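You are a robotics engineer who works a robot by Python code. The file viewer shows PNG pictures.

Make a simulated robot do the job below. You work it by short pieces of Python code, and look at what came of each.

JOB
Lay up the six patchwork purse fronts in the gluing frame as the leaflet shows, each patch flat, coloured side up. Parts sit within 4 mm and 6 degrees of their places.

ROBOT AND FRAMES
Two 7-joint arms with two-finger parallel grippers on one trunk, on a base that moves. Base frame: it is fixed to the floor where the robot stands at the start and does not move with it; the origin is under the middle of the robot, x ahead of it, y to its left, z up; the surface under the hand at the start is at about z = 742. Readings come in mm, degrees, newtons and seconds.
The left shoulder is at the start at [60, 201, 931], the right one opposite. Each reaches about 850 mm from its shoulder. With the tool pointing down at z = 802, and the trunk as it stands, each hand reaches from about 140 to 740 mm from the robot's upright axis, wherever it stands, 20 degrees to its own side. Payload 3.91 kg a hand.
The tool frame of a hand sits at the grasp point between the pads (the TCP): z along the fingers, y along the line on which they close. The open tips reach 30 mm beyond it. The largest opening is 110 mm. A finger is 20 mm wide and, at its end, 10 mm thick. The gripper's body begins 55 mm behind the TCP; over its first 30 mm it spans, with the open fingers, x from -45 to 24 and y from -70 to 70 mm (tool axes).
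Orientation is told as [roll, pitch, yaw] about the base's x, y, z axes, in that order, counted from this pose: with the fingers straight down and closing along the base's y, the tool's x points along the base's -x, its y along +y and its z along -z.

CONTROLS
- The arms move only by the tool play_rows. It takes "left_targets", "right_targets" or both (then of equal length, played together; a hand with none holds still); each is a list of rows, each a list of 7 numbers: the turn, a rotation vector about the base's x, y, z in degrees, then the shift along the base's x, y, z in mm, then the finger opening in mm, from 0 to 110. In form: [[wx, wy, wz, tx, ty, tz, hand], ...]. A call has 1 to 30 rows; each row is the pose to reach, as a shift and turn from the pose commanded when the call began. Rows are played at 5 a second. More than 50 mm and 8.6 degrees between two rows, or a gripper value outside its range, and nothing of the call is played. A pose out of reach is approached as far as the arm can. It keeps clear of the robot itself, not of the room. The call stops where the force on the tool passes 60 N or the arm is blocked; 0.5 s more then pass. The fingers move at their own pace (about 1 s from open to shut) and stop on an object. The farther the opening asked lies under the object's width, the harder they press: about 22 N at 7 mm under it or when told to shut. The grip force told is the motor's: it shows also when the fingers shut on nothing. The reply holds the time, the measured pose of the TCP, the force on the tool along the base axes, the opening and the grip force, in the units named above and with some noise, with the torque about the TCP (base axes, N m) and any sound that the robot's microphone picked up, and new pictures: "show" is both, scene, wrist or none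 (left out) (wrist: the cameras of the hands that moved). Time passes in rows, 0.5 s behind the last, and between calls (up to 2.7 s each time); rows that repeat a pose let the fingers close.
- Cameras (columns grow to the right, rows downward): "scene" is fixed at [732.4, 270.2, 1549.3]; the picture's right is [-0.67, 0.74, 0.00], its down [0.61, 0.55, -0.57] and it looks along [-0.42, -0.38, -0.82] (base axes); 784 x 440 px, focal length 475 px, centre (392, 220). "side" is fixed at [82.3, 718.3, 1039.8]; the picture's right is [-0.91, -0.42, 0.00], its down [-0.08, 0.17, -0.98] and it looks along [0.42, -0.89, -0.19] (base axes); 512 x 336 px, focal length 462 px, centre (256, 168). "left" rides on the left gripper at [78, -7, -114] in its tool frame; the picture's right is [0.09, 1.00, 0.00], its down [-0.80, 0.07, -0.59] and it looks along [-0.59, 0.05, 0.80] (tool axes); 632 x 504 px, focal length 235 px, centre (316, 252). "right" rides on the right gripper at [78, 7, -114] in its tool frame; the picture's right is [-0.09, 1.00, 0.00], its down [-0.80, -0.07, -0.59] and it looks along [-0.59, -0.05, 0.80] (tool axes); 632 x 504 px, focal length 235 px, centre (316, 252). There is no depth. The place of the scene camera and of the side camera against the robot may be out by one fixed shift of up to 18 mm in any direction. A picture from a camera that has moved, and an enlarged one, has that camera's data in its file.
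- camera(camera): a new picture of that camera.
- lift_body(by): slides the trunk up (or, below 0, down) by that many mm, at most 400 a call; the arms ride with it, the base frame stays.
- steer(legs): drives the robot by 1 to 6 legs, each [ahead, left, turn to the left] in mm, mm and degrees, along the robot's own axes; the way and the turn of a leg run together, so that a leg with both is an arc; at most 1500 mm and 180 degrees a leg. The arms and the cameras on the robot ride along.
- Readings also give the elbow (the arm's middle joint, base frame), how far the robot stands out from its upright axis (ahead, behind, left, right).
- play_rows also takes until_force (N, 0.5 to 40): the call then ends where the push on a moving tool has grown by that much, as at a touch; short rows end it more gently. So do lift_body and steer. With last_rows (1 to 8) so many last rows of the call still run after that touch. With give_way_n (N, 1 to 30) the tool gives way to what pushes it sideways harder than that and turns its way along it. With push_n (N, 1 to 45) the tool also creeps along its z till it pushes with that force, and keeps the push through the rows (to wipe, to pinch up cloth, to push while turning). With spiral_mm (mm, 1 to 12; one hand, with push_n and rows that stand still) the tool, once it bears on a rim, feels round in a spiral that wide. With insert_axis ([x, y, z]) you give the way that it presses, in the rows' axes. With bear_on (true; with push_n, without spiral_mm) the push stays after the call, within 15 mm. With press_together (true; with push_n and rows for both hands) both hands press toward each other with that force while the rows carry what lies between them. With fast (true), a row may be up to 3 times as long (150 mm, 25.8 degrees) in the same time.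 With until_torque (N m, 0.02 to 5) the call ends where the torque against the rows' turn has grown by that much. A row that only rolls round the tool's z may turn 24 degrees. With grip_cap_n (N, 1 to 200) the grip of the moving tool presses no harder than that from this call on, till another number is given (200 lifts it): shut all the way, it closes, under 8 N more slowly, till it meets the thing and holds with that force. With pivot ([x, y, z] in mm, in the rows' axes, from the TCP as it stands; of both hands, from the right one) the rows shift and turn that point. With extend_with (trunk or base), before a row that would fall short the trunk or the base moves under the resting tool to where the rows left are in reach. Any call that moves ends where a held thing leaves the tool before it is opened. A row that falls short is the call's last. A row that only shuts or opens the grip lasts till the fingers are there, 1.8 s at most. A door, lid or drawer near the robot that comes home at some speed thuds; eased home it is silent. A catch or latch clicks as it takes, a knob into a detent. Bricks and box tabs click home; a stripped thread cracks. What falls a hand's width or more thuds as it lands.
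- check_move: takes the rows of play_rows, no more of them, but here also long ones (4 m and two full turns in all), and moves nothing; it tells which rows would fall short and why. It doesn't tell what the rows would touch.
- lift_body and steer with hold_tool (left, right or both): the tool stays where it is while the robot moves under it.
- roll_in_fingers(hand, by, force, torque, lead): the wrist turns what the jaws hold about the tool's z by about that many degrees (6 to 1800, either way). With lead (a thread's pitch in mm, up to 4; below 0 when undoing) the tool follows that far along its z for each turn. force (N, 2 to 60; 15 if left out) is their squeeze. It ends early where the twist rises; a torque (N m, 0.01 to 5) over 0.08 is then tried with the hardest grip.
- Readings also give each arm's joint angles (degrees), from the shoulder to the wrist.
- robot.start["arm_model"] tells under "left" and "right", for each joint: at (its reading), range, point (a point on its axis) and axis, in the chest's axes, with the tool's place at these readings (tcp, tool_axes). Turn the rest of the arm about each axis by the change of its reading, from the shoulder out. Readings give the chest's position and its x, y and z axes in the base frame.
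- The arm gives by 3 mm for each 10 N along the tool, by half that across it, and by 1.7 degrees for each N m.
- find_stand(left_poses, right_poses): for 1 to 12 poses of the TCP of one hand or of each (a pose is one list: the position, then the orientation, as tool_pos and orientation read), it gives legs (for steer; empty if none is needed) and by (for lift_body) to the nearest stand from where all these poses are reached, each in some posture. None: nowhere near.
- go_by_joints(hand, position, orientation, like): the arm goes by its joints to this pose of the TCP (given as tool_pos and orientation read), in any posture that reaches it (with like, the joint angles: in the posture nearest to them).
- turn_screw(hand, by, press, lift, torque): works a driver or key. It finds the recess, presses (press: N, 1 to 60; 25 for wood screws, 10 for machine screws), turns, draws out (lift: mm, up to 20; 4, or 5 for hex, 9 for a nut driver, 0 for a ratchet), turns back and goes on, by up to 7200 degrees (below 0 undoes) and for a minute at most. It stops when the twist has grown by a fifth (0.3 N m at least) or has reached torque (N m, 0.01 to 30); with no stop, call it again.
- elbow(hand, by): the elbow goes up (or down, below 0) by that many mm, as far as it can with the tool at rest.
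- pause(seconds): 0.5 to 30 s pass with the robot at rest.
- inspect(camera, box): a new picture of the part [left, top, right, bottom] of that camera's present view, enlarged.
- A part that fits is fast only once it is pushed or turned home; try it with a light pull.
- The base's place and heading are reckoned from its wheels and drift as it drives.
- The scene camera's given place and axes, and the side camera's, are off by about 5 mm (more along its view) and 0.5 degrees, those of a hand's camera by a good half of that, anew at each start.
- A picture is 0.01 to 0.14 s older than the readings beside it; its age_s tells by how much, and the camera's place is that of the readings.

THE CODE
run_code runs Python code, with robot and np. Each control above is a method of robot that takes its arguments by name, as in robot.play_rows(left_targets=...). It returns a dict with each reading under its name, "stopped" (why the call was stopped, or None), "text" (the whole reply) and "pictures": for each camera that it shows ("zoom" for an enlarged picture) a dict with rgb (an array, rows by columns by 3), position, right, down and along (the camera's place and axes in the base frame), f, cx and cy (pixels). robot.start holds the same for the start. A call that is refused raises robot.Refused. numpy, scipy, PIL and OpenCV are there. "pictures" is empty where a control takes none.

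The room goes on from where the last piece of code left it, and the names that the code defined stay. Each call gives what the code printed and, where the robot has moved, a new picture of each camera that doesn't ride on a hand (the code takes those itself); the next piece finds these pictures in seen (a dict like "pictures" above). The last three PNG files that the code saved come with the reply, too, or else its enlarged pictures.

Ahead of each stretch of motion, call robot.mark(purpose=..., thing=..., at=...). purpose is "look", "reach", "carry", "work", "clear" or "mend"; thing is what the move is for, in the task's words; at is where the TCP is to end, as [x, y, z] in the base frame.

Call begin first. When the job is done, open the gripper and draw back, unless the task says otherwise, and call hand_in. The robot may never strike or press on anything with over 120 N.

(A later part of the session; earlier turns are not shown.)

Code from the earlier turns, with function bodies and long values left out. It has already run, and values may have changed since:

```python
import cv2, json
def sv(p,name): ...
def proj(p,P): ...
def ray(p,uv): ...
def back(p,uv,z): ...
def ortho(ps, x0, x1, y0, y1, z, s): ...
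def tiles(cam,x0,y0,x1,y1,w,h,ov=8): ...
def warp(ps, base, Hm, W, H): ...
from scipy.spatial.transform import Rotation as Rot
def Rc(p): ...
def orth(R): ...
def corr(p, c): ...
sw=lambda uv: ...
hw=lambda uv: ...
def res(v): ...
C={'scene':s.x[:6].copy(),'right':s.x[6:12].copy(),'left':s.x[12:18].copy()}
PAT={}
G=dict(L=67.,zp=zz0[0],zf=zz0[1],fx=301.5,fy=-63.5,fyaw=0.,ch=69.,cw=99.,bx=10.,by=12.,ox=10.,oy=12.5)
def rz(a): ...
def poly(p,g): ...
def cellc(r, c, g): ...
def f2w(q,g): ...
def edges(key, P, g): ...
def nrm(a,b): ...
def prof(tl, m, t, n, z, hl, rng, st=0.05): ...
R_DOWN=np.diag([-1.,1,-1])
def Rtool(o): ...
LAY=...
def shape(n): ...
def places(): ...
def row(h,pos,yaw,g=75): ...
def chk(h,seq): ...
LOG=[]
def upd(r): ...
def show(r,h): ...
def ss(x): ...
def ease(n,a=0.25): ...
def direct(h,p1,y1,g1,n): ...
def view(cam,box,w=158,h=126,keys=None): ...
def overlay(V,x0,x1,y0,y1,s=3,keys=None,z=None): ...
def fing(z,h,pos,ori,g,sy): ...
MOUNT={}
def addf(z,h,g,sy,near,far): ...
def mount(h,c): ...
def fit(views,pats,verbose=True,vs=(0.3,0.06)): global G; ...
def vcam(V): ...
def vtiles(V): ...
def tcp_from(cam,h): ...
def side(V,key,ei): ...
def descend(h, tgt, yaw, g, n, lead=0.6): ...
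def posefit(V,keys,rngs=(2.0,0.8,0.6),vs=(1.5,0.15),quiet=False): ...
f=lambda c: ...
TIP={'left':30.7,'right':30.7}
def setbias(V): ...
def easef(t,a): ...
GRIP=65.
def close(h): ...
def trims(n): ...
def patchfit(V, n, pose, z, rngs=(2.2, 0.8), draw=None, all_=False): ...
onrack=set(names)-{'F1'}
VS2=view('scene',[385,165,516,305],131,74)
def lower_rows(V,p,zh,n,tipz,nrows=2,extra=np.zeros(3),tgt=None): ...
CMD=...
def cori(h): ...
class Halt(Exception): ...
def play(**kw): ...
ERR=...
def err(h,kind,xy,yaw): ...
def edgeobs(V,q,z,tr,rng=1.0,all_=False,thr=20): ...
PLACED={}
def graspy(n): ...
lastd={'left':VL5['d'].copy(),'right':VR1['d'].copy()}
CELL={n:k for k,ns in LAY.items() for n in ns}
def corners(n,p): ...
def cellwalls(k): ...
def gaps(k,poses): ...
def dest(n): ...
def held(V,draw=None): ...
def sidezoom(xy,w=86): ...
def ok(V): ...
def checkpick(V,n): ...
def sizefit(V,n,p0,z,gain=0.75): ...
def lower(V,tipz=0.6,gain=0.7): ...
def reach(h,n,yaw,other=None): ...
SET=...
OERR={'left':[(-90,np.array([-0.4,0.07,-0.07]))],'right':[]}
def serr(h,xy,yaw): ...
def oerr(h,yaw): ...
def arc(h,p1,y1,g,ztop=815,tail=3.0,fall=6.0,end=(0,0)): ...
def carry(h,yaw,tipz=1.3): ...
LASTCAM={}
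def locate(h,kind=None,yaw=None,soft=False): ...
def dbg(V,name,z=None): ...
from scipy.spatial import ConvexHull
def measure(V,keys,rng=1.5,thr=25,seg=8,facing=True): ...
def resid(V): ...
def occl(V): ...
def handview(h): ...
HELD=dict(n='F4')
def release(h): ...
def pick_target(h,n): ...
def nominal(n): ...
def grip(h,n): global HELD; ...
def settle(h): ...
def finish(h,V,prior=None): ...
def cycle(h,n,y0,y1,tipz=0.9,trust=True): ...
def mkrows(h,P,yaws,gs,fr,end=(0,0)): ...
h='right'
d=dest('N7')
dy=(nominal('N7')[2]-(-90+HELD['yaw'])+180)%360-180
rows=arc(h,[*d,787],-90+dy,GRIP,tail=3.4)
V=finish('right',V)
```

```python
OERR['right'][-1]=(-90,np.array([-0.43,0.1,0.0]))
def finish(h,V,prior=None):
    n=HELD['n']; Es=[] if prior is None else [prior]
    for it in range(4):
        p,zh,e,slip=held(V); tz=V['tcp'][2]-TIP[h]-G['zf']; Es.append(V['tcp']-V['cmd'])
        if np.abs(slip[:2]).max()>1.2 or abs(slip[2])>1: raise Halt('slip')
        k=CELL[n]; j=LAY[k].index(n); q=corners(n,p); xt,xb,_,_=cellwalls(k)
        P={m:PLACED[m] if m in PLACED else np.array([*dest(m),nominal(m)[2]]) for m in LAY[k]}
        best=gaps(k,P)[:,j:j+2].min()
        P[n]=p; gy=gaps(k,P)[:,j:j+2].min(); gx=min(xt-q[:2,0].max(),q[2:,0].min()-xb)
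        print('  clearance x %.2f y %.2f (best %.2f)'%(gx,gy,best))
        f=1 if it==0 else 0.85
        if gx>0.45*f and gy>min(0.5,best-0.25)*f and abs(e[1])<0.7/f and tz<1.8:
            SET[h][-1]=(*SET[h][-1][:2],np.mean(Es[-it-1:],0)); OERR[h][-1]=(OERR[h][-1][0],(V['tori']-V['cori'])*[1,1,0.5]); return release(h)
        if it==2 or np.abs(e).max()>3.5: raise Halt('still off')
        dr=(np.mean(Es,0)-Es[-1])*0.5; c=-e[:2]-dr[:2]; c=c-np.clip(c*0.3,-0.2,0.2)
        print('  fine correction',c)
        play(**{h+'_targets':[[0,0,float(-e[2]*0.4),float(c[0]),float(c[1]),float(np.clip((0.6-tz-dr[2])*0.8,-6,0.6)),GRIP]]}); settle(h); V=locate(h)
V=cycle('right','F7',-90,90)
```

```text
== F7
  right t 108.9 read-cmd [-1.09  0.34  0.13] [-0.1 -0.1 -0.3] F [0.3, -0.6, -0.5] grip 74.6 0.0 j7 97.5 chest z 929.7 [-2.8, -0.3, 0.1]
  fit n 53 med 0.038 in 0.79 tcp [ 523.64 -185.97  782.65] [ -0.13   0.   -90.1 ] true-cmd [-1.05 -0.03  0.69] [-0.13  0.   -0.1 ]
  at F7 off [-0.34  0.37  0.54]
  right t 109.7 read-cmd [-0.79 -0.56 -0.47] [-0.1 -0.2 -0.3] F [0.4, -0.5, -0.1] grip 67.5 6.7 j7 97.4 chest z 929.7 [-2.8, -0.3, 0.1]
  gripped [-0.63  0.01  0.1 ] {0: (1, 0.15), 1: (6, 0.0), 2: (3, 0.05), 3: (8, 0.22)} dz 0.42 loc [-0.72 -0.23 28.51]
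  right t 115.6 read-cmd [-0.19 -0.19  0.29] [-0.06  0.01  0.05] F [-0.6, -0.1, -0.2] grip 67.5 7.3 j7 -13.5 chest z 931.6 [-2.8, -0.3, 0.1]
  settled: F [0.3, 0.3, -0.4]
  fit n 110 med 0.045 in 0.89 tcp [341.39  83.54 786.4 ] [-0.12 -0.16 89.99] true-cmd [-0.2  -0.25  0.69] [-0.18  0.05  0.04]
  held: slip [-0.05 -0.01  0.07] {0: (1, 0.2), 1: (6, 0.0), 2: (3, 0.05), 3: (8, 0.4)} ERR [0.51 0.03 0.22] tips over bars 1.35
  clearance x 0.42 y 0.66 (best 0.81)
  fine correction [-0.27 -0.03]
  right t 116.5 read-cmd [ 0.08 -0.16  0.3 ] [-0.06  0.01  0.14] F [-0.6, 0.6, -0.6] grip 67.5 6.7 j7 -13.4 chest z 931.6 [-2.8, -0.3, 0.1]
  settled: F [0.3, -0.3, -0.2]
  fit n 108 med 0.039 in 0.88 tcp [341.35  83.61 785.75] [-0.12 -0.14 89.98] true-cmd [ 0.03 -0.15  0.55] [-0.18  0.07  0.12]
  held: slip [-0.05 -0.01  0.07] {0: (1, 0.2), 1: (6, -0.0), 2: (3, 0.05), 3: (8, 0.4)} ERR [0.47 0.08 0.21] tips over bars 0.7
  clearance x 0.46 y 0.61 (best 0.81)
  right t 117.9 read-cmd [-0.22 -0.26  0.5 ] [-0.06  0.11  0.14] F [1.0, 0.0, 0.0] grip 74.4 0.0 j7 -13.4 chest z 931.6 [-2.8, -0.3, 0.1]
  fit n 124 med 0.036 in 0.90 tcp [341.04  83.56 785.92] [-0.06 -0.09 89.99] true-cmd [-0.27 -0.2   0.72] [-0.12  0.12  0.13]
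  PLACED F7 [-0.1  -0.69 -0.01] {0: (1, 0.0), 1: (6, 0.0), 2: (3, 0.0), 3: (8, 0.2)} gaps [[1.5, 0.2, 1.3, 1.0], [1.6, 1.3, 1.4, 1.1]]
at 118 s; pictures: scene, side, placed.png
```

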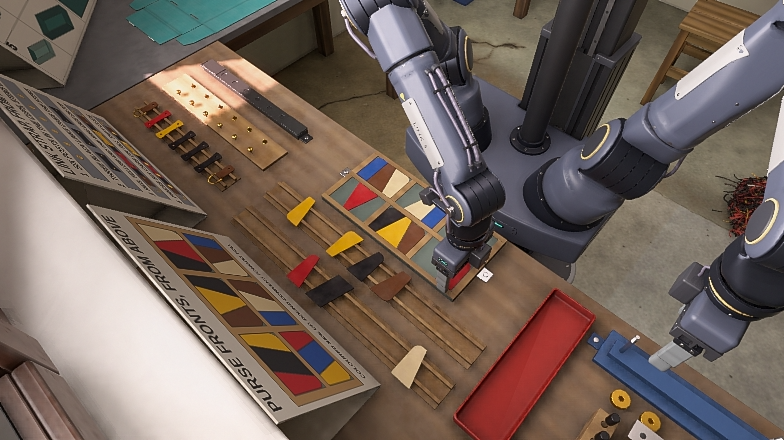

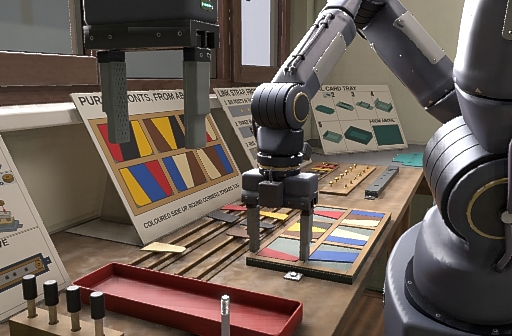

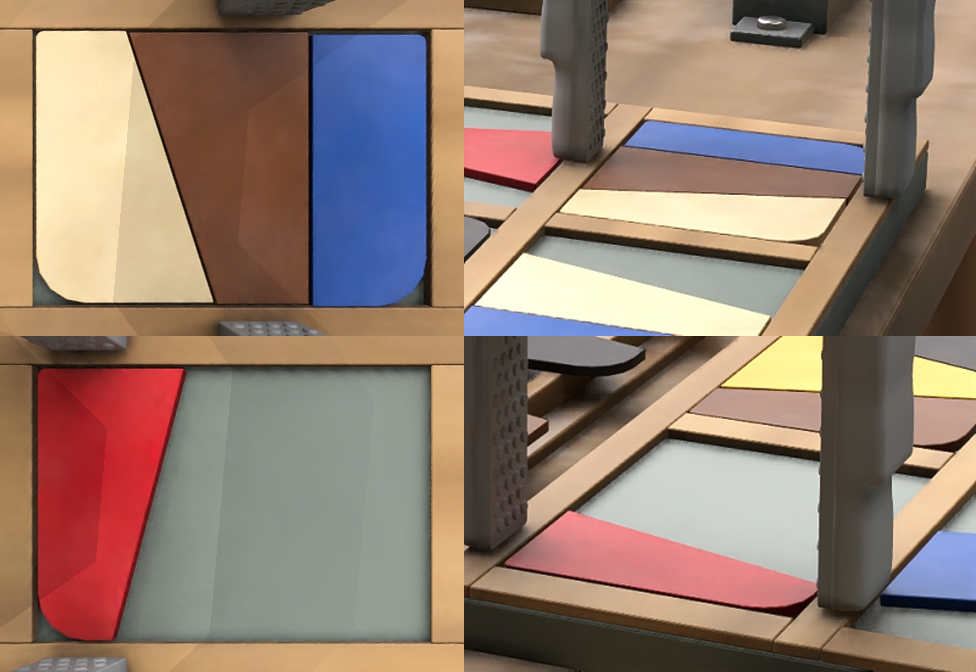

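```python
def held(V,draw=None):
    n=HELD['n']; w=V['tcp']+Rtool(V['tori'])@HELD['loc']; p0=np.array([*w[:2],V['tori'][2]+HELD['yaw']])
    p,info=patchfit(V,n,p0,w[2]); slip=p-p0
    q=(poly(PAT[n],G)-PAT[n][:2])@rz(p[2]).T+p[:2]
    near=1 if (vcam(V)['position'][:2]-p[:2])@nrm(q[1],q[2])[1]>0 else 3
    dz=0.
    if 0 in info and 2 in info: dz+=1.0*(info[0][1]+info[2][1]-0.06)
    if near in info: dz+=0.8*(info[near][1]-0.08)
    dz=float(np.clip(dz,-0.8,0.8))
    p,info2=patchfit(V,n,p,w[2]+dz,draw=draw)
    e=p-[*dest(n),nominal(n)[2]]; e[2]=(e[2]+180)%360-180
    print('  held: slip',slip,info,'dz %.2f'%dz,'ERR',e,'tips over bars',round(V['tcp'][2]-TIP[V['cam']]-G['zf'],2))
    return p,w[2]+dz,e,slip
def sizefit(V,n,p0,z,gain=0.75):
    p,info=patchfit(V,n,p0,z)
    if 0 in info and 2 in info:
        dz=np.clip((info[0][1]+info[2][1]-0.04)/68*(vcam(V)['position'][2]-z),-1.5,1.5)*gain
        z=z+dz; p,info=patchfit(V,n,p,z)
    return p,info,z
V=cycle('right','N4',90,-90)
```

```text
== N4
  right t 120.2 read-cmd [-0.12  1.44  1.4 ] [ 0.  -0.1  0. ] F [1.0, 0.8, -0.4] grip 74.4 0.1 j7 -30.3 chest z 931.7 [-2.8, -0.3, 0.1]
  fit n 88 med 0.053 in 0.67 tcp [437.85  13.41 781.79] [ 0.07 -0.03 90.02] true-cmd [-0.77  0.55 -0.01] [ 0.07 -0.03  0.02]
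Traceback (most recent call last):
  File "code46", line 21, in <module>
    V=cycle('right','N4',90,-90)
  File "code42", line 35, in cycle
    V=reach(h,n,y0); checkpick(V,n); grip(h,n); pr=serr(h,dest(n),y1); V=carry(h,y1,tipz); return finish(h,V,pr if trust else None)
  File "code29", line 7, in reach
    play(**{h+'_targets':rows}); V=locate(h,'pick',yaw)
                                   ~~~~~~^^^^^^^^^^^^^^
  File "code33", line 17, in locate
    if V['q'][2]<0.7 or V['q'][0]<8: raise Halt('poor camera fit')
                                     ^^^^^^^^^^^^^^^^^^^^^^^^^^^^^
Halt: poor camera fit
at 120 s; pictures: scene, side, 742_zoom.png, 743_zoom.png, 744_zoom.png
```

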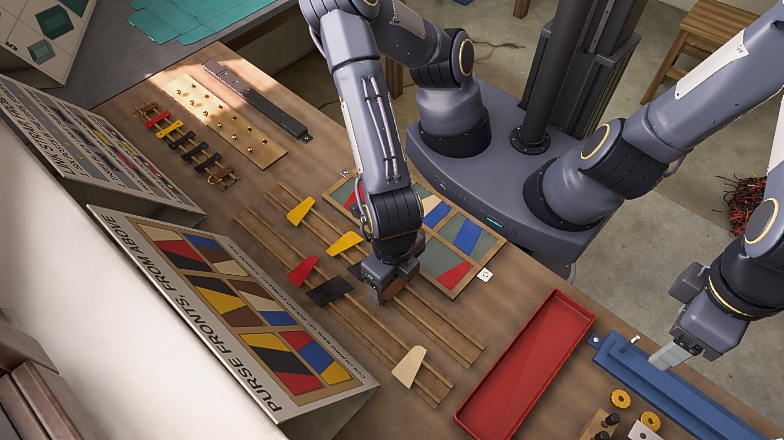

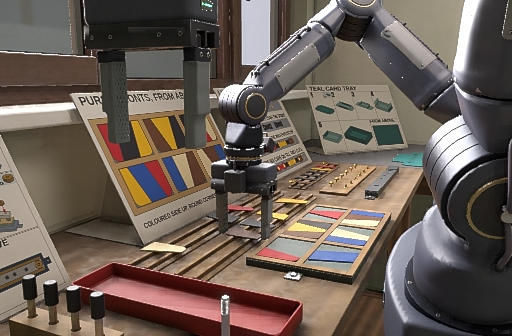

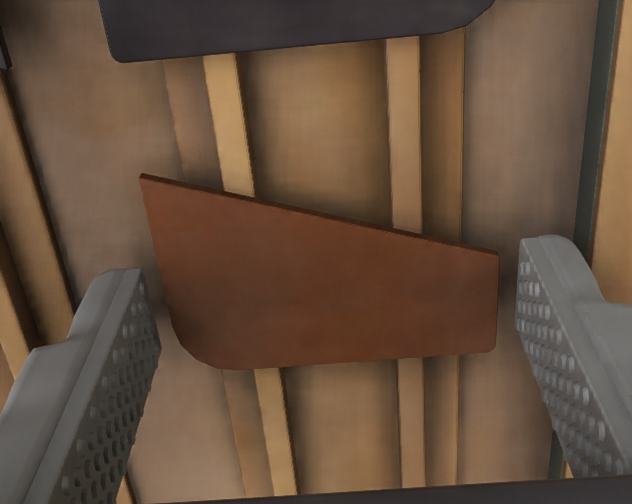

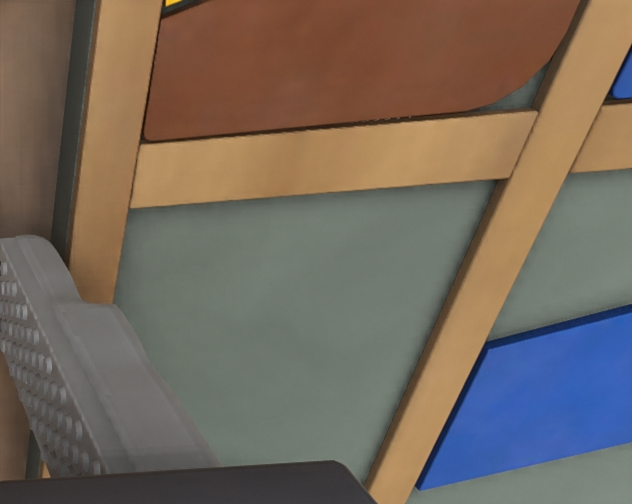

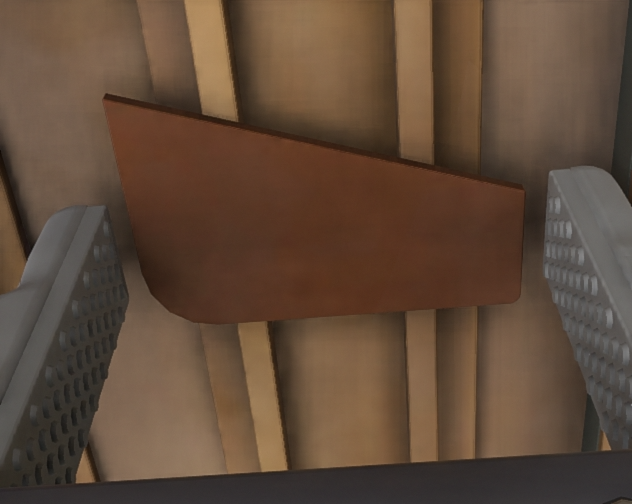

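```python
V=handview('right'); V['cmd']=CMD['right']['pos'].copy(); V['cori']=cori('right'); V['d']=lastd['right'].copy()
posefit(V,['frame']+sorted(onrack),rngs=(3,1.2,0.6)); dbg(V,'a.png')
r_=resid(V); import collections
D=collections.defaultdict(list)
for (k,e,_),x,sl in zip(V['obs'],r_,V['sl']): D[(k,e)].append((x,sl))
for k,v in D.items(): print(k,len(v),np.round(np.median(np.array(v),0),2))
```

```text
posefit n 88 med 0.055 in 0.70 tcp [437.85  13.41 781.79] [ 0.08 -0.03 90.02] bias [0.65 0.89 1.41] [-0.08 -0.07 -0.02]
('frame', 0) 11 [-0.    0.32]
('frame', 5) 9 [0.11 0.87]
('frame', 6) 7 [ 0.04 -0.45]
('frame', 7) 1 [-0.02 -0.39]
('frame', 8) 7 [0.05 0.37]
('frame', 9) 2 [0.15 0.87]
('frame', 11) 8 [ 0.53 -0.39]
('frame', 19) 9 [ 0.18 -0.94]
('F5', 0) 1 [-0.23 -0.86]
('F5', 3) 8 [-0.18 -0.29]
('N4', 0) 1 [ 0.05 -0.27]
('N4', 2) 2 [-0.18 -0.2 ]
('N4', 3) 3 [-0.   -0.65]
('N5', 0) 4 [ 0.01 -0.27]
('N5', 1) 8 [0.02 0.01]
('N5', 2) 1 [-0.01 -0.2 ]
('N5', 3) 6 [ 0.2  -0.21]
at 120 s; pictures: a.png
```

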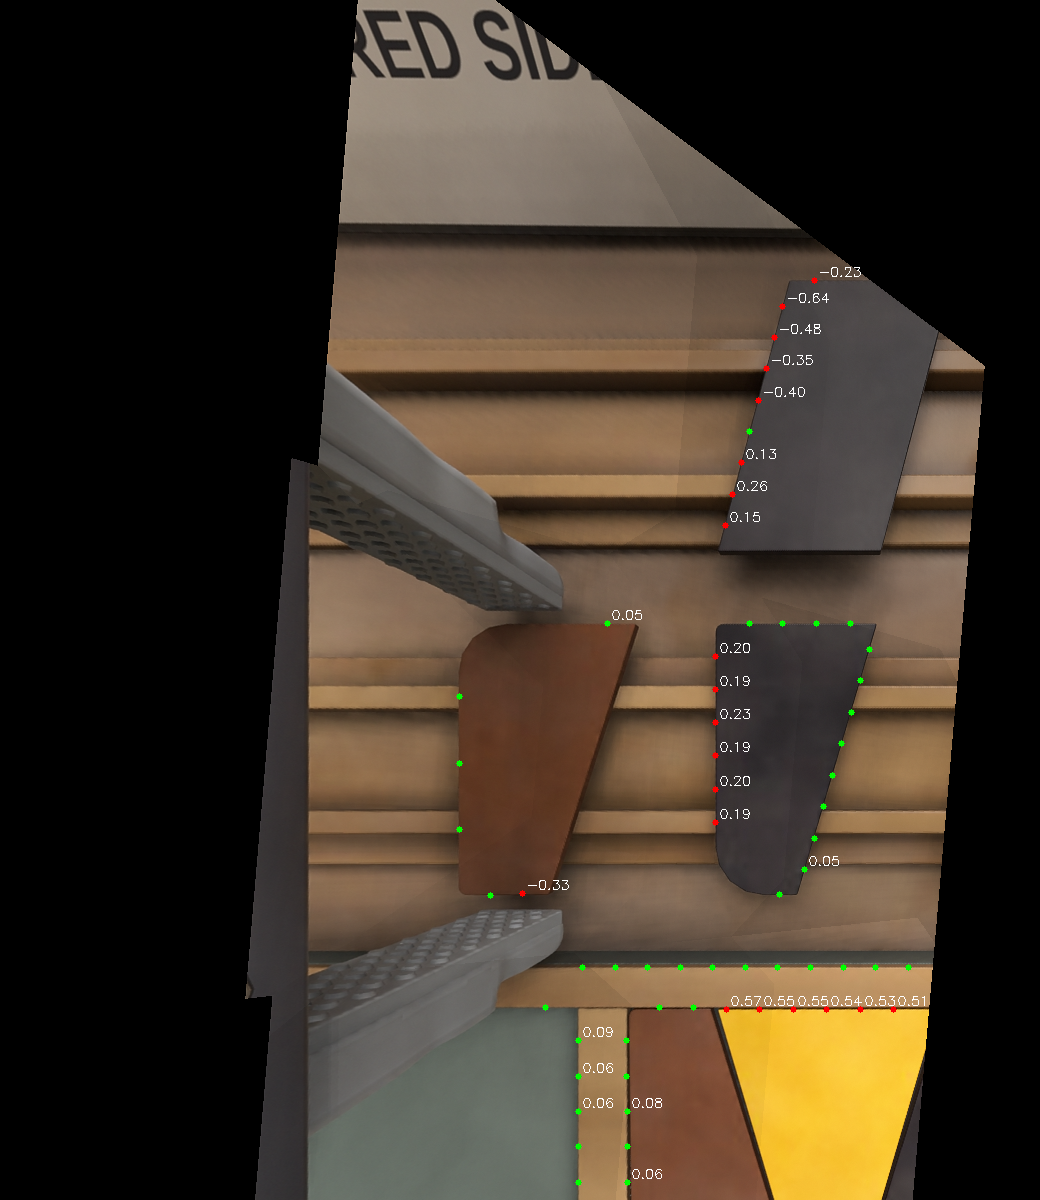

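```python
PAT['F5'][3]-=0.72; PAT['F5'][6]+=0.36; PAT['N5'][3]+=0.1; PAT['N5'][6]+=0.1
DST=places()
def locate(h,kind=None,yaw=None):
    V=handview(h); V['cmd']=CMD[h]['pos'].copy(); V['cori']=cori(h); V['d']=lastd[h].copy()
    keys=['frame']+sorted(onrack)
    if h in LASTCAM and np.linalg.norm(LASTCAM[h][0]-V['cmd'])<4:
        c=LASTCAM[h][1]; R=orth(Rc(V['ref']))
        V['d']=np.concatenate([R.T@(c['position']+V['cmd']-LASTCAM[h][0]-V['ref']['position']),np.degrees(Rot.from_matrix(R.T@Rc(c)).as_rotvec())])-C[h]
    posefit(V,keys,rngs=(3.0,1.2,0.6),quiet=True)
    if V['q'][2]<0.6:
        V['d']=np.zeros(6); posefit(V,keys,rngs=(3.5,1.5,0.6),quiet=True)
    lastd[h]=V['d']*0.3; LASTCAM[h]=(V['cmd'].copy(),vcam(V))
    print('  fit n %d med %.3f in %.2f'%V['q'],'tcp',V['tcp'],V['tori'],'true-cmd',V['tcp']-V['cmd'],V['tori']-V['cori'])
    if V['q'][2]<0.6 or V['q'][0]<6: raise Halt('poor camera fit')
    if kind: ERR[h].append((kind,V['tcp'][:2].copy(),yaw,V['tcp']-V['cmd']))
    return V
V=locate('right','pick',90); checkpick(V,'N4'); grip('right','N4'); pr=serr('right',dest('N4'),-90); V=carry('right',-90,0.9); V=finish('right',V,pr)
```

```text
fit n 88 med 0.048 in 0.77 tcp [437.85  13.4  781.8 ] [ 0.07 -0.03 90.01] true-cmd [-0.77  0.54 -0.  ] [ 0.07 -0.03  0.01]
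  right t 121.0 read-cmd [0.08 1.44 1.7 ] [ 0.1 -0.1  0. ] F [-0.2, 0.1, 0.5] grip 67.5 6.7 j7 -30.3 chest z 931.7 [-2.8, -0.3, 0.1]
  gripped [-0.11  0.07  0.06] {0: (3, 0.0), 1: (8, 0.0), 2: (2, 0.0), 3: (5, 0.0)} dz -0.28 loc [ 1.32 -0.02 28.36]
  right t 127.1 read-cmd [-1.93 -0.57 -0.33] [-0.23 -0.2   0.06] F [-0.5, 0.0, 0.5] grip 67.4 6.3 j7 136.7 chest z 931.6 [-2.8, -0.3, 0.1]
  settled: F [0.5, 0.2, -0.2]
  fit n 115 med 0.043 in 0.91 tcp [260.76 -96.83 785.96] [  0.22  -0.18 -90.04] true-cmd [-0.97 -0.1   0.33] [-0.21 -0.08  0.02]
  held: slip [ 0.06  0.01 -0.31] {0: (3, -0.15), 1: (8, -0.3), 2: (2, -0.08), 3: (6, -0.0)} dz -0.59 ERR [-0.33 -0.42 -0.18] tips over bars 0.91
  clearance x 0.62 y 0.54 (best 1.07)
  right t 128.5 read-cmd [-1.73 -0.57 -0.73] [-0.23 -0.2   0.16] F [-0.7, 0.3, 0.4] grip 74.5 0.0 j7 136.6 chest z 931.6 [-2.8, -0.3, 0.1]
  fit n 130 med 0.046 in 0.93 tcp [260.89 -96.97 785.44] [  0.16  -0.21 -90.04] true-cmd [-0.83 -0.24 -0.19] [-0.27 -0.11  0.03]
  PLACED N4 [-0.34 -0.49 -0.08] {0: (3, -0.05), 1: (8, -0.12), 2: (2, -0.1), 3: (6, 0.03)} gaps [[1.3, 0.8, 2.1, 0.5], [0.9, 0.9, 2.2, 0.7]]
at 129 s; pictures: scene, side, placed.png
```

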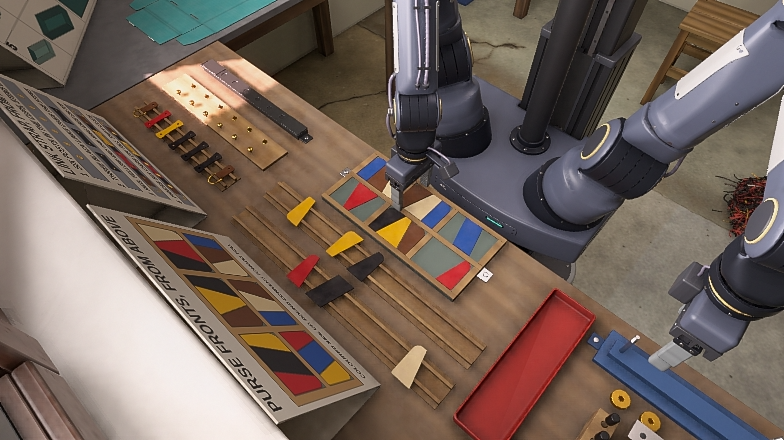

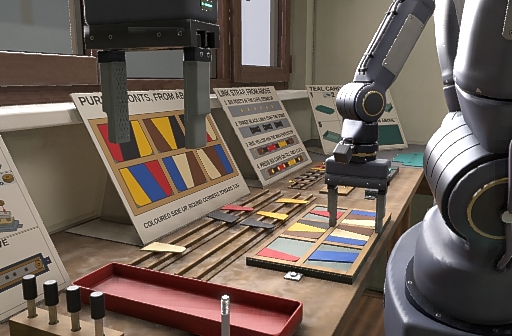

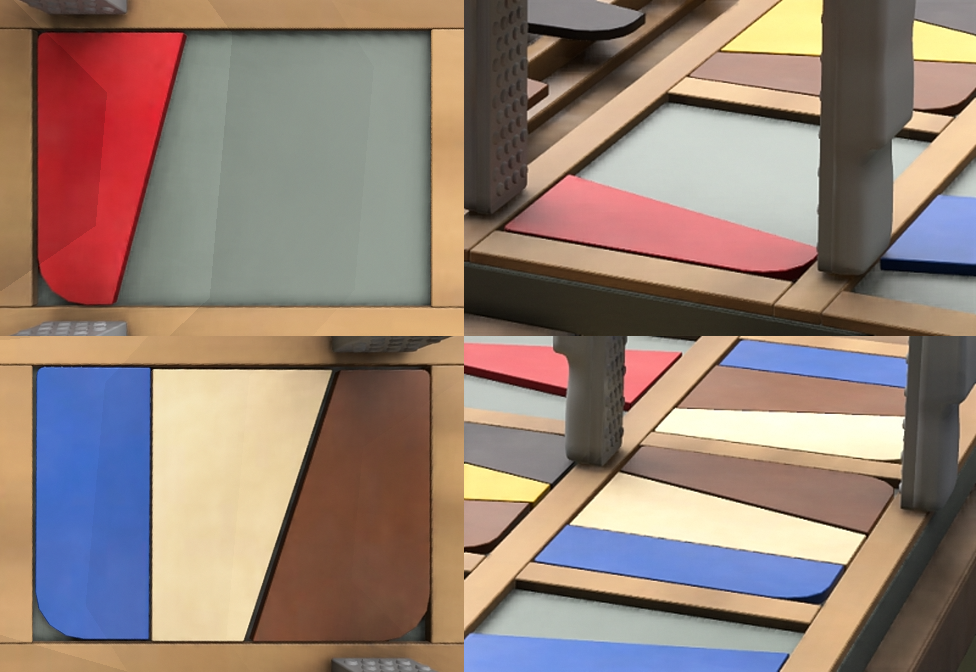

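```python
V=cycle('right','N8',-90,90)
```

```text
== N8
  right t 131.5 read-cmd [-0.38 -1.21  0.28] [-0.2  0.1 -0.1] F [-0.4, 0.0, 0.8] grip 74.5 0.2 j7 94.0 chest z 930.0 [-2.8, -0.3, 0.1]
  fit n 67 med 0.022 in 0.93 tcp [ 438.68 -240.09  782.82] [ -0.31   0.12 -90.09] true-cmd [-0.1 -1.1  1.2] [-0.31  0.12 -0.09]
  at N8 off [ 0.67 -0.65  0.7 ]
  right t 132.2 read-cmd [-0.18 -0.51  1.88] [-0.3  0.1 -0.1] F [-0.5, -0.9, 0.3] grip 67.6 6.6 j7 94.1 chest z 930.0 [-2.8, -0.3, 0.1]
  gripped [ 0.48 -1.5  -0.33] {0: (2, 0.08), 1: (6, -0.0), 2: (2, 0.05), 3: (8, 0.17)} dz 0.17 loc [-1.25 -0.02 28.94]
  right t 138.2 read-cmd [-1.89 -0.08 -0.04] [-0.3  -0.13  0.06] F [0.8, 0.2, -0.2] grip 67.6 5.8 j7 -1.4 chest z 930.1 [-2.8, -0.3, 0.1]
  settled: F [-0.1, 0.5, 0.1]
  fit n 102 med 0.026 in 0.99 tcp [260.27  82.81 785.64] [-0.12 -0.23 90.36] true-cmd [-1.22 -0.37  0.2 ] [-0.22 -0.07  0.02]
  held: slip [ 0.08 -0.03 -0.13] {0: (2, 0.05), 1: (6, -0.0), 2: (2, 0.0), 3: (8, 0.2)} dz 0.09 ERR [-0.78 -0.14 -0.07] tips over bars 0.59
  clearance x 0.18 y 0.96 (best 0.78)
  fine correction [0.39 0.07]
  right t 139.5 read-cmd [-0.78  0.65  1.41] [-0.2  -0.03  0.03] F [0.2, 0.6, -0.3] grip 67.6 6.6 j7 -1.7 chest z 930.1 [-2.8, -0.3, 0.1]
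  settled: F [0.3, 0.0, -0.2]
  fit n 102 med 0.026 in 0.99 tcp [261.44  83.02 785.26] [-0.01 -0.16 90.37] true-cmd [-0.44 -0.22 -0.13] [-0.11  0.01  0.01]
  held: slip [ 0.04 -0.03 -0.19] {0: (2, 0.02), 1: (6, -0.0), 2: (2, 0.05), 3: (8, 0.2)} dz 0.11 ERR [ 0.31  0.01 -0.1 ] tips over bars 0.21
  clearance x 0.67 y 0.83 (best 0.78)
  right t 140.8 read-cmd [-0.68  0.85  1.31] [-0.1   0.17  0.03] F [0.0, -0.6, -0.4] grip 74.6 0.1 j7 -1.8 chest z 930.1 [-2.8, -0.3, 0.1]
  fit n 117 med 0.023 in 0.97 tcp [261.47  83.2  785.67] [ 0.05 -0.08 90.37] true-cmd [-0.41 -0.05  0.28] [-0.05  0.09  0.  ]
  PLACED N8 [ 0.38 -0.34  0.06] {0: (2, 0.03), 1: (6, 0.0), 2: (2, 0.0), 3: (8, 0.0)} gaps [[1.1, 0.9, 1.9, 1.1], [1.3, 0.8, 1.8, 1.2]]
at 141 s; pictures: scene, side, placed.png
```

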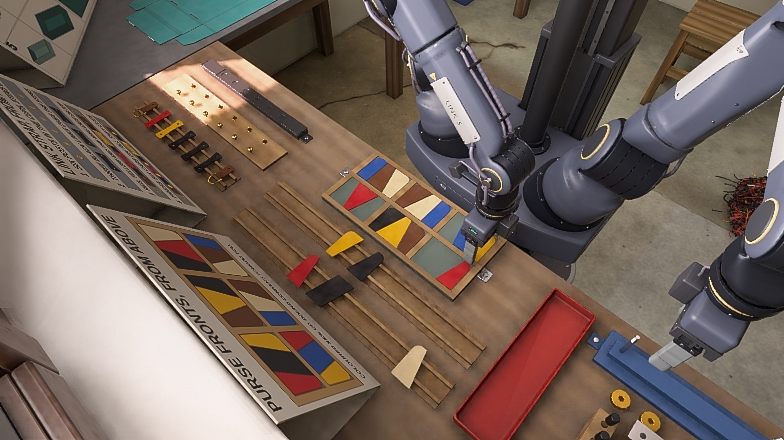

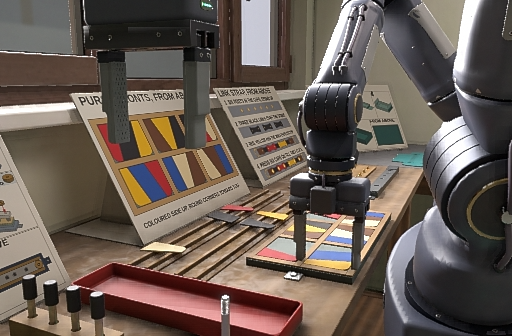

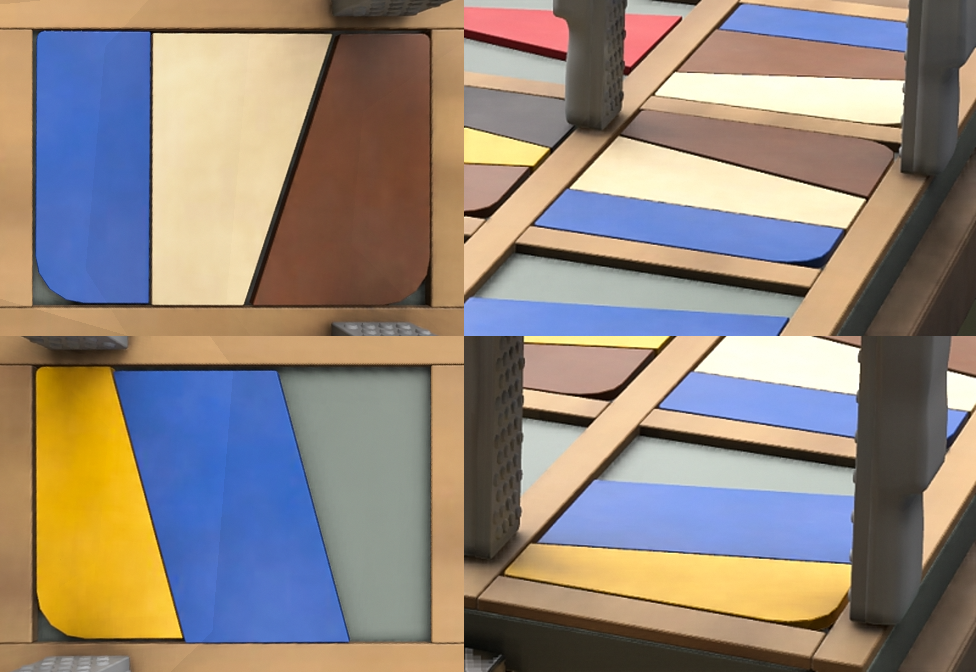

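```python
V=cycle('right','F6',90,90)
V=cycle('right','F5',90,90)
```

```text
== F6
  right t 144.7 read-cmd [-0.52  0.31  0.11] [ 0.   0.2 -0.1] F [-0.1, -0.4, -0.4] grip 74.6 0.0 j7 -53.9 chest z 929.5 [-2.8, -0.3, 0.1]
  fit n 40 med 0.047 in 0.85 tcp [ 524.25 -134.28  782.1 ] [-0.16  0.18 89.74] true-cmd [-0.47 -0.96  0.31] [-0.16  0.18 -0.26]
  at F6 off [ 0.24 -0.58 -0.02]
  right t 145.5 read-cmd [-0.42 -0.09  0.31] [ 0.   0.3 -0.1] F [1.3, -0.4, 0.3] grip 67.3 6.2 j7 -54.0 chest z 929.5 [-2.8, -0.3, 0.1]
  gripped [0.43 0.37 0.02] {0: (3, 0.05), 1: (6, 0.35), 2: (1, 0.05), 3: (8, 0.0)} dz 0.24 loc [-0.7  -0.11 28.14]
  right t 148.8 read-cmd [-0.86  0.2  -0.53] [0.09 0.04 0.18] F [-0.1, -0.2, -0.6] grip 67.3 6.4 j7 -5.9 chest z 929.5 [-2.8, -0.3, 0.1]
  settled: F [0.5, 0.4, 0.6]
  fit n 98 med 0.023 in 0.93 tcp [261.28  12.33 785.55] [ 0.11  0.04 89.87] true-cmd [-0.48 -0.67 -0.17] [-0.    0.19  0.15]
  held: slip [-0.06  0.07 -0.17] {0: (3, -0.0), 1: (6, 0.43), 2: (1, 0.05), 3: (8, -0.0)} dz 0.27 ERR [ 0.04 -0.57  0.02] tips over bars 0.5
  clearance x 0.95 y 0.64 (best 1.19)
  right t 150.2 read-cmd [-0.66  0.2  -0.83] [0.09 0.14 0.18] F [0.2, 0.0, 0.6] grip 74.4 0.1 j7 -5.9 chest z 929.5 [-2.8, -0.3, 0.1]
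  fit n 117 med 0.029 in 0.88 tcp [261.44  12.28 785.12] [ 0.16  0.09 89.88] true-cmd [-0.32 -0.71 -0.6 ] [0.05 0.23 0.16]
  PLACED F6 [-0.07  0.11  0.06] {0: (3, -0.0), 1: (6, 0.3), 2: (1, -0.05), 3: (8, 0.0)} gaps [[1.1, 0.9, 1.6, 1.3], [1.3, 0.8, 1.6, 1.4]]
== F5
  right t 153.6 read-cmd [-1.59 -0.04  0.27] [-0.3  0.  -0.1] F [0.1, 0.9, 0.0] grip 74.4 0.2 j7 -46.9 chest z 929.5 [-2.8, -0.3, 0.1]
  fit n 56 med 0.037 in 0.93 tcp [523.55 -64.84 781.83] [-0.33  0.11 89.9 ] true-cmd [-1.05  0.02  0.  ] [-0.33  0.11 -0.1 ]
  at F5 off [-0.46  0.57 -0.29]
  right t 154.2 read-cmd [-1.49 -0.54  0.27] [-0.2  0.  -0.1] F [0.4, 0.4, 0.5] grip 67.5 6.7 j7 -47.0 chest z 929.5 [-2.8, -0.3, 0.1]
  gripped [-0.26  0.61 -0.31] {0: (4, 0.08), 1: (4, -0.17), 2: (4, 0.05), 3: (8, 0.0)} dz 0.43 loc [-0.1  -0.04 27.68]
  right t 157.0 read-cmd [-1.54  0.61 -0.3 ] [ 0.   -0.11 -0.09] F [0.1, 0.9, 0.5] grip 67.4 6.5 j7 -14.9 chest z 929.7 [-2.8, -0.3, 0.1]
  settled: F [0.2, 0.5, -0.4]
  fit n 109 med 0.040 in 0.82 tcp [340.4   48.46 786.13] [ 0.11 -0.09 89.92] true-cmd [-1.04 -0.23  0.53] [ 0.01 -0.   -0.08]
  held: slip [-0.08  0.04 -0.27] {0: (4, 0.32), 1: (8, -0.2), 2: (4, 0.07), 3: (8, -0.0)} dz 0.11 ERR [-0.83  0.06 -0.4 ] tips over bars 1.08
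  clearance x 0.12 y 0.73 (best 1.19)
  fine correction [ 0.46 -0.03]
  right t 158.1 read-cmd [-1.9   0.74 -0.25] [ 0.   -0.11 -0.26] F [0.0, -1.1, -0.5] grip 67.4 6.3 j7 -14.9 chest z 929.7 [-2.8, -0.3, 0.1]
  settled: F [0.3, -0.8, -0.7]
  fit n 109 med 0.041 in 0.81 tcp [340.42  48.5  785.53] [ 0.1  -0.09 89.92] true-cmd [-1.49 -0.16  0.28] [ 0.01 -0.01 -0.24]
  held: slip [-0.06  0.06 -0.25] {0: (4, 0.13), 1: (8, -0.17), 2: (4, 0.1), 3: (8, -0.0)} dz -0.03 ERR [-0.77  0.2  -0.37] tips over bars 0.48
  clearance x 0.19 y 0.91 (best 1.19)
  fine correction [ 0.35 -0.12]
  right t 159.3 read-cmd [-2.06 -0.04 -0.31] [ 0.1  -0.01 -0.01] F [0.2, -0.2, 0.8] grip 67.4 6.8 j7 -15.5 chest z 929.7 [-2.8, -0.3, 0.1]
  settled: F [-0.4, 0.4, -1.0]
  fit n 108 med 0.044 in 0.82 tcp [341.34  47.74 785.31] [ 0.16 -0.03 90.41] true-cmd [-0.92 -0.81  0.01] [0.07 0.05 0.11]
  held: slip [-0.07  0.04 -0.29] {0: (4, 0.12), 1: (8, -0.22), 2: (4, 0.15), 3: (8, -0.0)} dz -0.03 ERR [ 0.1 -0.6  0.1] tips over bars 0.26
  clearance x 0.80 y 0.66 (best 1.19)
  right t 160.4 read-cmd [-0.36 -0.04 -0.01] [0.2  0.09 0.09] F [0.2, -0.1, 0.3] grip 74.6 0.1 j7 -15.6 chest z 929.7 [-2.8, -0.3, 0.1]
  fit n 124 med 0.026 in 0.85 tcp [341.37  47.78 785.75] [ 0.2   0.04 90.41] true-cmd [-0.89 -0.76  0.44] [0.1  0.12 0.11]
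  PLACED F5 [ 0.23 -0.94  0.43] {0: (3, -0.0), 1: (8, -0.1), 2: (4, -0.15), 3: (8, -0.0)} gaps [[1.5, 1.9, 0.4, 1.0], [1.6, 2.4, -0.1, 1.1]]
at 160 s; pictures: scene, side, placed.png
```

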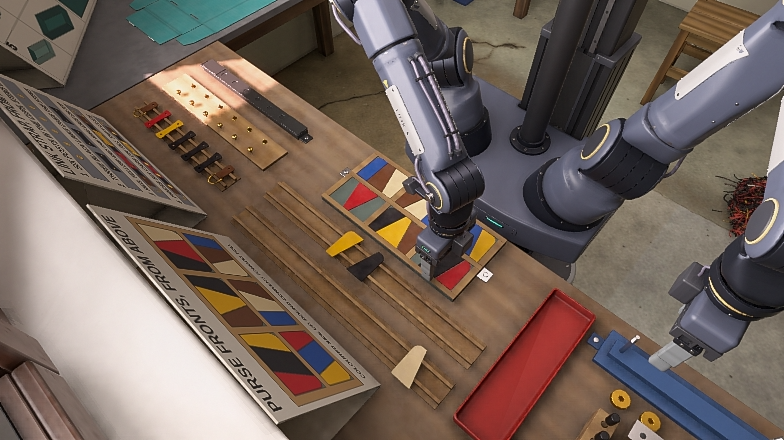

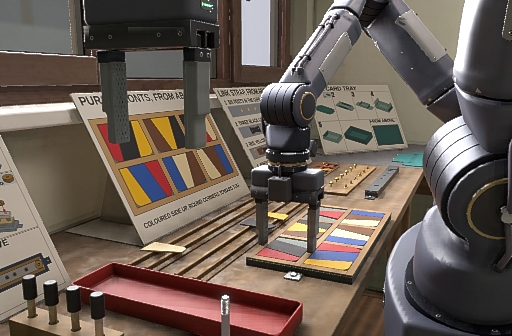

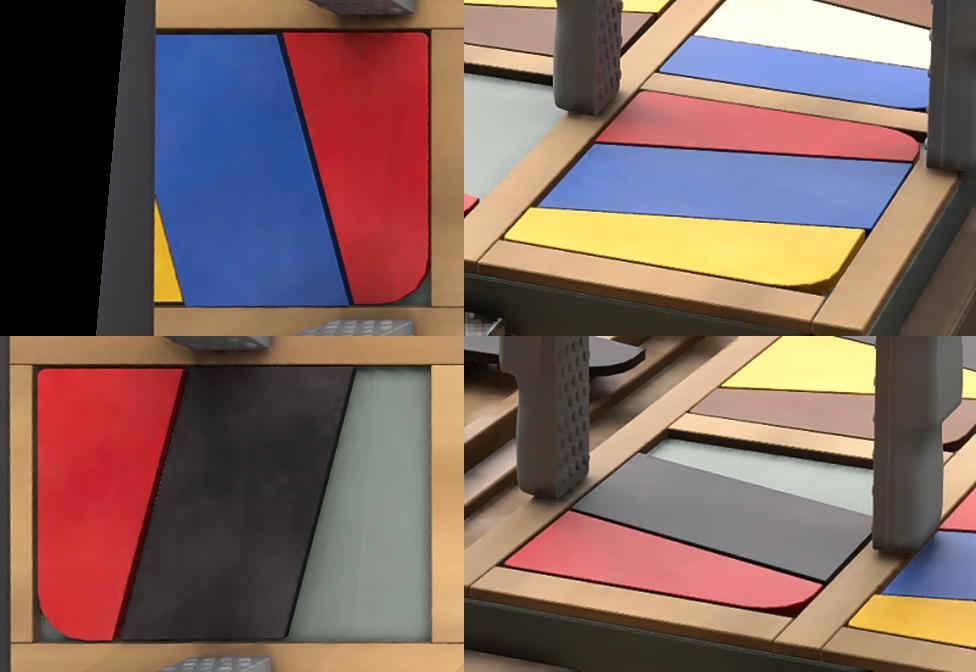

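```python
h='right'; q=corners('F5',PLACED['F5']); print(q,cellwalls((0,0)))
xt=331.; ye=np.interp(xt+10.5,[q[2,0],q[1,0]],[q[2,1],q[1,1]]); yw=cellwalls((0,0))[3]; print(ye,yw)
e_=np.array([-1.0,-0.5,0.3]); t=np.array([xt,(ye+yw)/2,G['zf']-1.6+TIP[h]]); p0=CMD[h]['pos']; p1=t-e_
us=[0,0.12,0.4,0.72,0.93,1,1,1,1]; zs=[p0[2]+6,p0[2]+11,p0[2]+12,p0[2]+12,p0[2]+10,p1[2]+9,p1[2]+4.5,p1[2]+1.3,p1[2]]; gs=[75]+[3]*8
rows=mkrows(h,[np.array([*(p0[:2]+(p1-p0)[:2]*u),z_]) for u,z_ in zip(us,zs)],[cori(h)[2]]*9,gs,us)
print(np.array(rows)); print(robot.check_move(right_targets=rows)['text'])
robot.mark(purpose='mend',thing='black patch',at=[float(t[0]),float(ye-10+1.8),float(t[2])])
play(right_targets=rows)
def occl(V):
    h=V['cam']
    if h not in MOUNT: return []
    t,R=mount(h,C[h]); g=V.get('g',75); g=max(g,67.5) if g>60 else g; out=[]
    def hull(P):
        d=(np.array(P,float)-t)@R; q=d[:,:2]/d[:,2:]; return q[ConvexHull(q).vertices].astype(np.float32)
    for sy in (-1,1):
        out.append(hull([[x,sy*y,z] for x in (-12,12) for y,z in ((g/2-2,32),(g/2+12,32),(g/2+18,5),(g/2+20,-55),(g/2-2,-55))]))
    out.append(hull([[x,y,z] for x in (-45,17) for y in (-72,72) for z in (-55,-85)]))
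    if V.get('held'):
        H=V['held']; n=H['n']; q=(poly(PAT[n],G)-PAT[n][:2])@rz(H['yaw']).T; q=q+np.sign(q)*2
        out.append(hull([R_DOWN@[a,b,0]+H['loc']+[0,0,dz] for a,b in q for dz in (-1,4)]))
    return out
V=locate(h); print('target',t,'tips',V['tcp'][2]-TIP[h]-G['zf']); sv(V['tiles'][-1],'a.png'); sv(cv2.resize(sidezoom(t[:2],70),None,fx=2,fy=2,interpolation=cv2.INTER_CUBIC),'b.png')
```

```text
[[375.15  59.21]
 [375.54  18.26]
 [307.56  35.9 ]
 [307.17  76.57]] (np.float64(376.035668987089), np.float64(306.21606299184646), np.float64(98.70820788793279), np.float64(-1.2737548763106261))
27.093854587562063 -1.2737548763106261
[[  0.     0.     0.     0.     0.     6.    75.  ]
 [ -0.01  -0.01  -0.    -1.23  -4.22  11.     3.  ]
 [ -0.03  -0.04  -0.    -4.1  -14.05  12.     3.  ]
 [ -0.06  -0.07  -0.    -7.39 -25.29  12.     3.  ]
 [ -0.08  -0.09  -0.    -9.54 -32.67  10.     3.  ]
 [ -0.09  -0.1   -0.   -10.26 -35.13   6.84   3.  ]
 [ -0.09  -0.1   -0.   -10.26 -35.13   2.34   3.  ]
 [ -0.09  -0.1   -0.   -10.26 -35.13  -0.86   3.  ]
 [ -0.09  -0.1   -0.   -10.26 -35.13  -2.16   3.  ]]
every row is in reach
  right t 162.5 read-cmd [-1.5   0.09  0.45] [ 0.    0.2  -0.01] F [0.0, -0.8, 0.6] grip 3.7 0.0 j7 -16.0 chest z 929.7 [-2.8, -0.3, 0.1]
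  fit n 129 med 0.030 in 0.82 tcp [330.71  12.74 782.91] [-0.14  0.37 90.45] true-cmd [-1.29 -0.67 -0.24] [-0.14  0.37  0.15]
target [331.    12.91 783.45] tips -2.1378291041245348
at 163 s; pictures: scene, side, a.png, b.png
```

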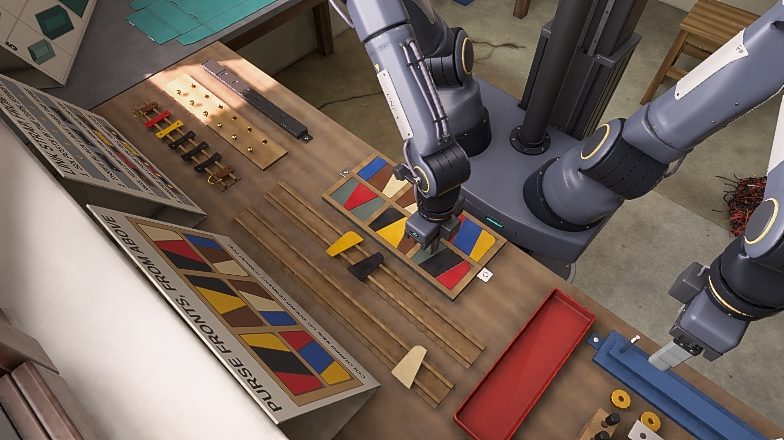

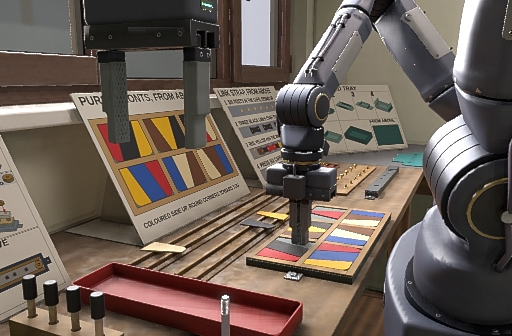

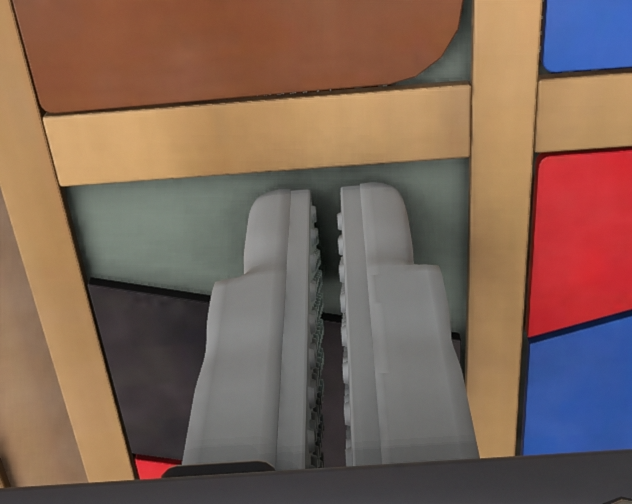

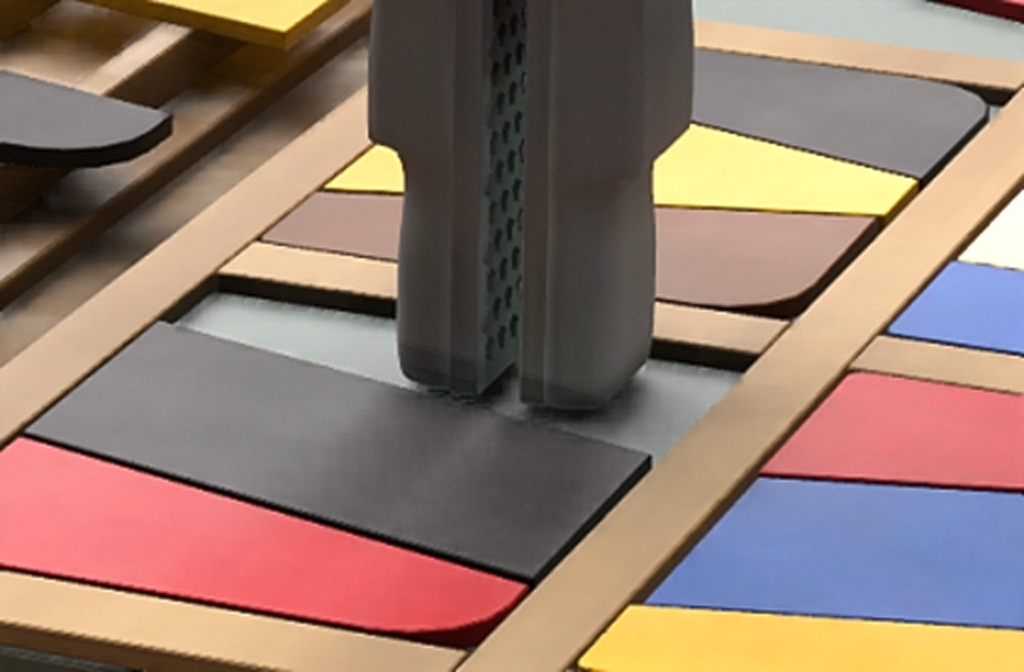

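```python
play(right_targets=[[0,0,0,0,y_,0.15,3] for y_ in (2.6,4.6,6.0)])
V=locate('right')
VS=view('scene',[385,225,516,305],131,74); VS['d']=VS2['d'].copy(); posefit(VS,['frame'],vs=(0.4,0.06))
for n in ('F5','F7'):
    for W in (V,VS):
        p,info=patchfit(W,n,PLACED[n]+[0,1.3 if n=='F5' else 0,0],G['zf']+0.1,rngs=(1.5,0.7),all_=True); print(n,W['cam'],p-PLACED[n],info)
c=f2w(cellc(0,0,G),G)
sv(np.hstack([ortho(vtiles(W),c[0]-42,c[0]+42,c[1]-58,c[1]+58,G['zf'],6) for W in (V,VS)]),'a.png')
```

```text
right t 163.5 read-cmd [-1.1   0.49 -0.6 ] [ 0.    0.2  -0.01] F [-0.3, 0.0, -0.3] grip 3.7 0.1 j7 -15.6 chest z 929.7 [-2.8, -0.3, 0.1]
  fit n 130 med 0.034 in 0.82 tcp [331.06  18.9  783.15] [-0.15  0.35 90.45] true-cmd [-0.94 -0.51 -0.15] [-0.15  0.35  0.14]
posefit n 105 med 0.035 in 0.95 [-0.19 -0.02  0.29 -0.02  0.   -0.  ]
F5 right [0.17 1.21 1.3 ] {0: (4, 0.05), 1: (4, -0.02), 2: (1, 0.25), 3: (2, 0.02)}
F5 scene [-1.02  1.58  0.59] {0: (2, 0.47), 1: (8, -0.1), 2: (4, 0.03), 3: (8, -0.18)}
F7 right [0.09 0.05 0.02] {2: (1, 0.0), 3: (1, -0.0)}
F7 scene [-0.14 -0.17  0.2 ] {0: (1, -0.1), 1: (6, 0.0), 2: (3, 0.0), 3: (8, 0.0)}
at 164 s; pictures: scene, side, a.png
```

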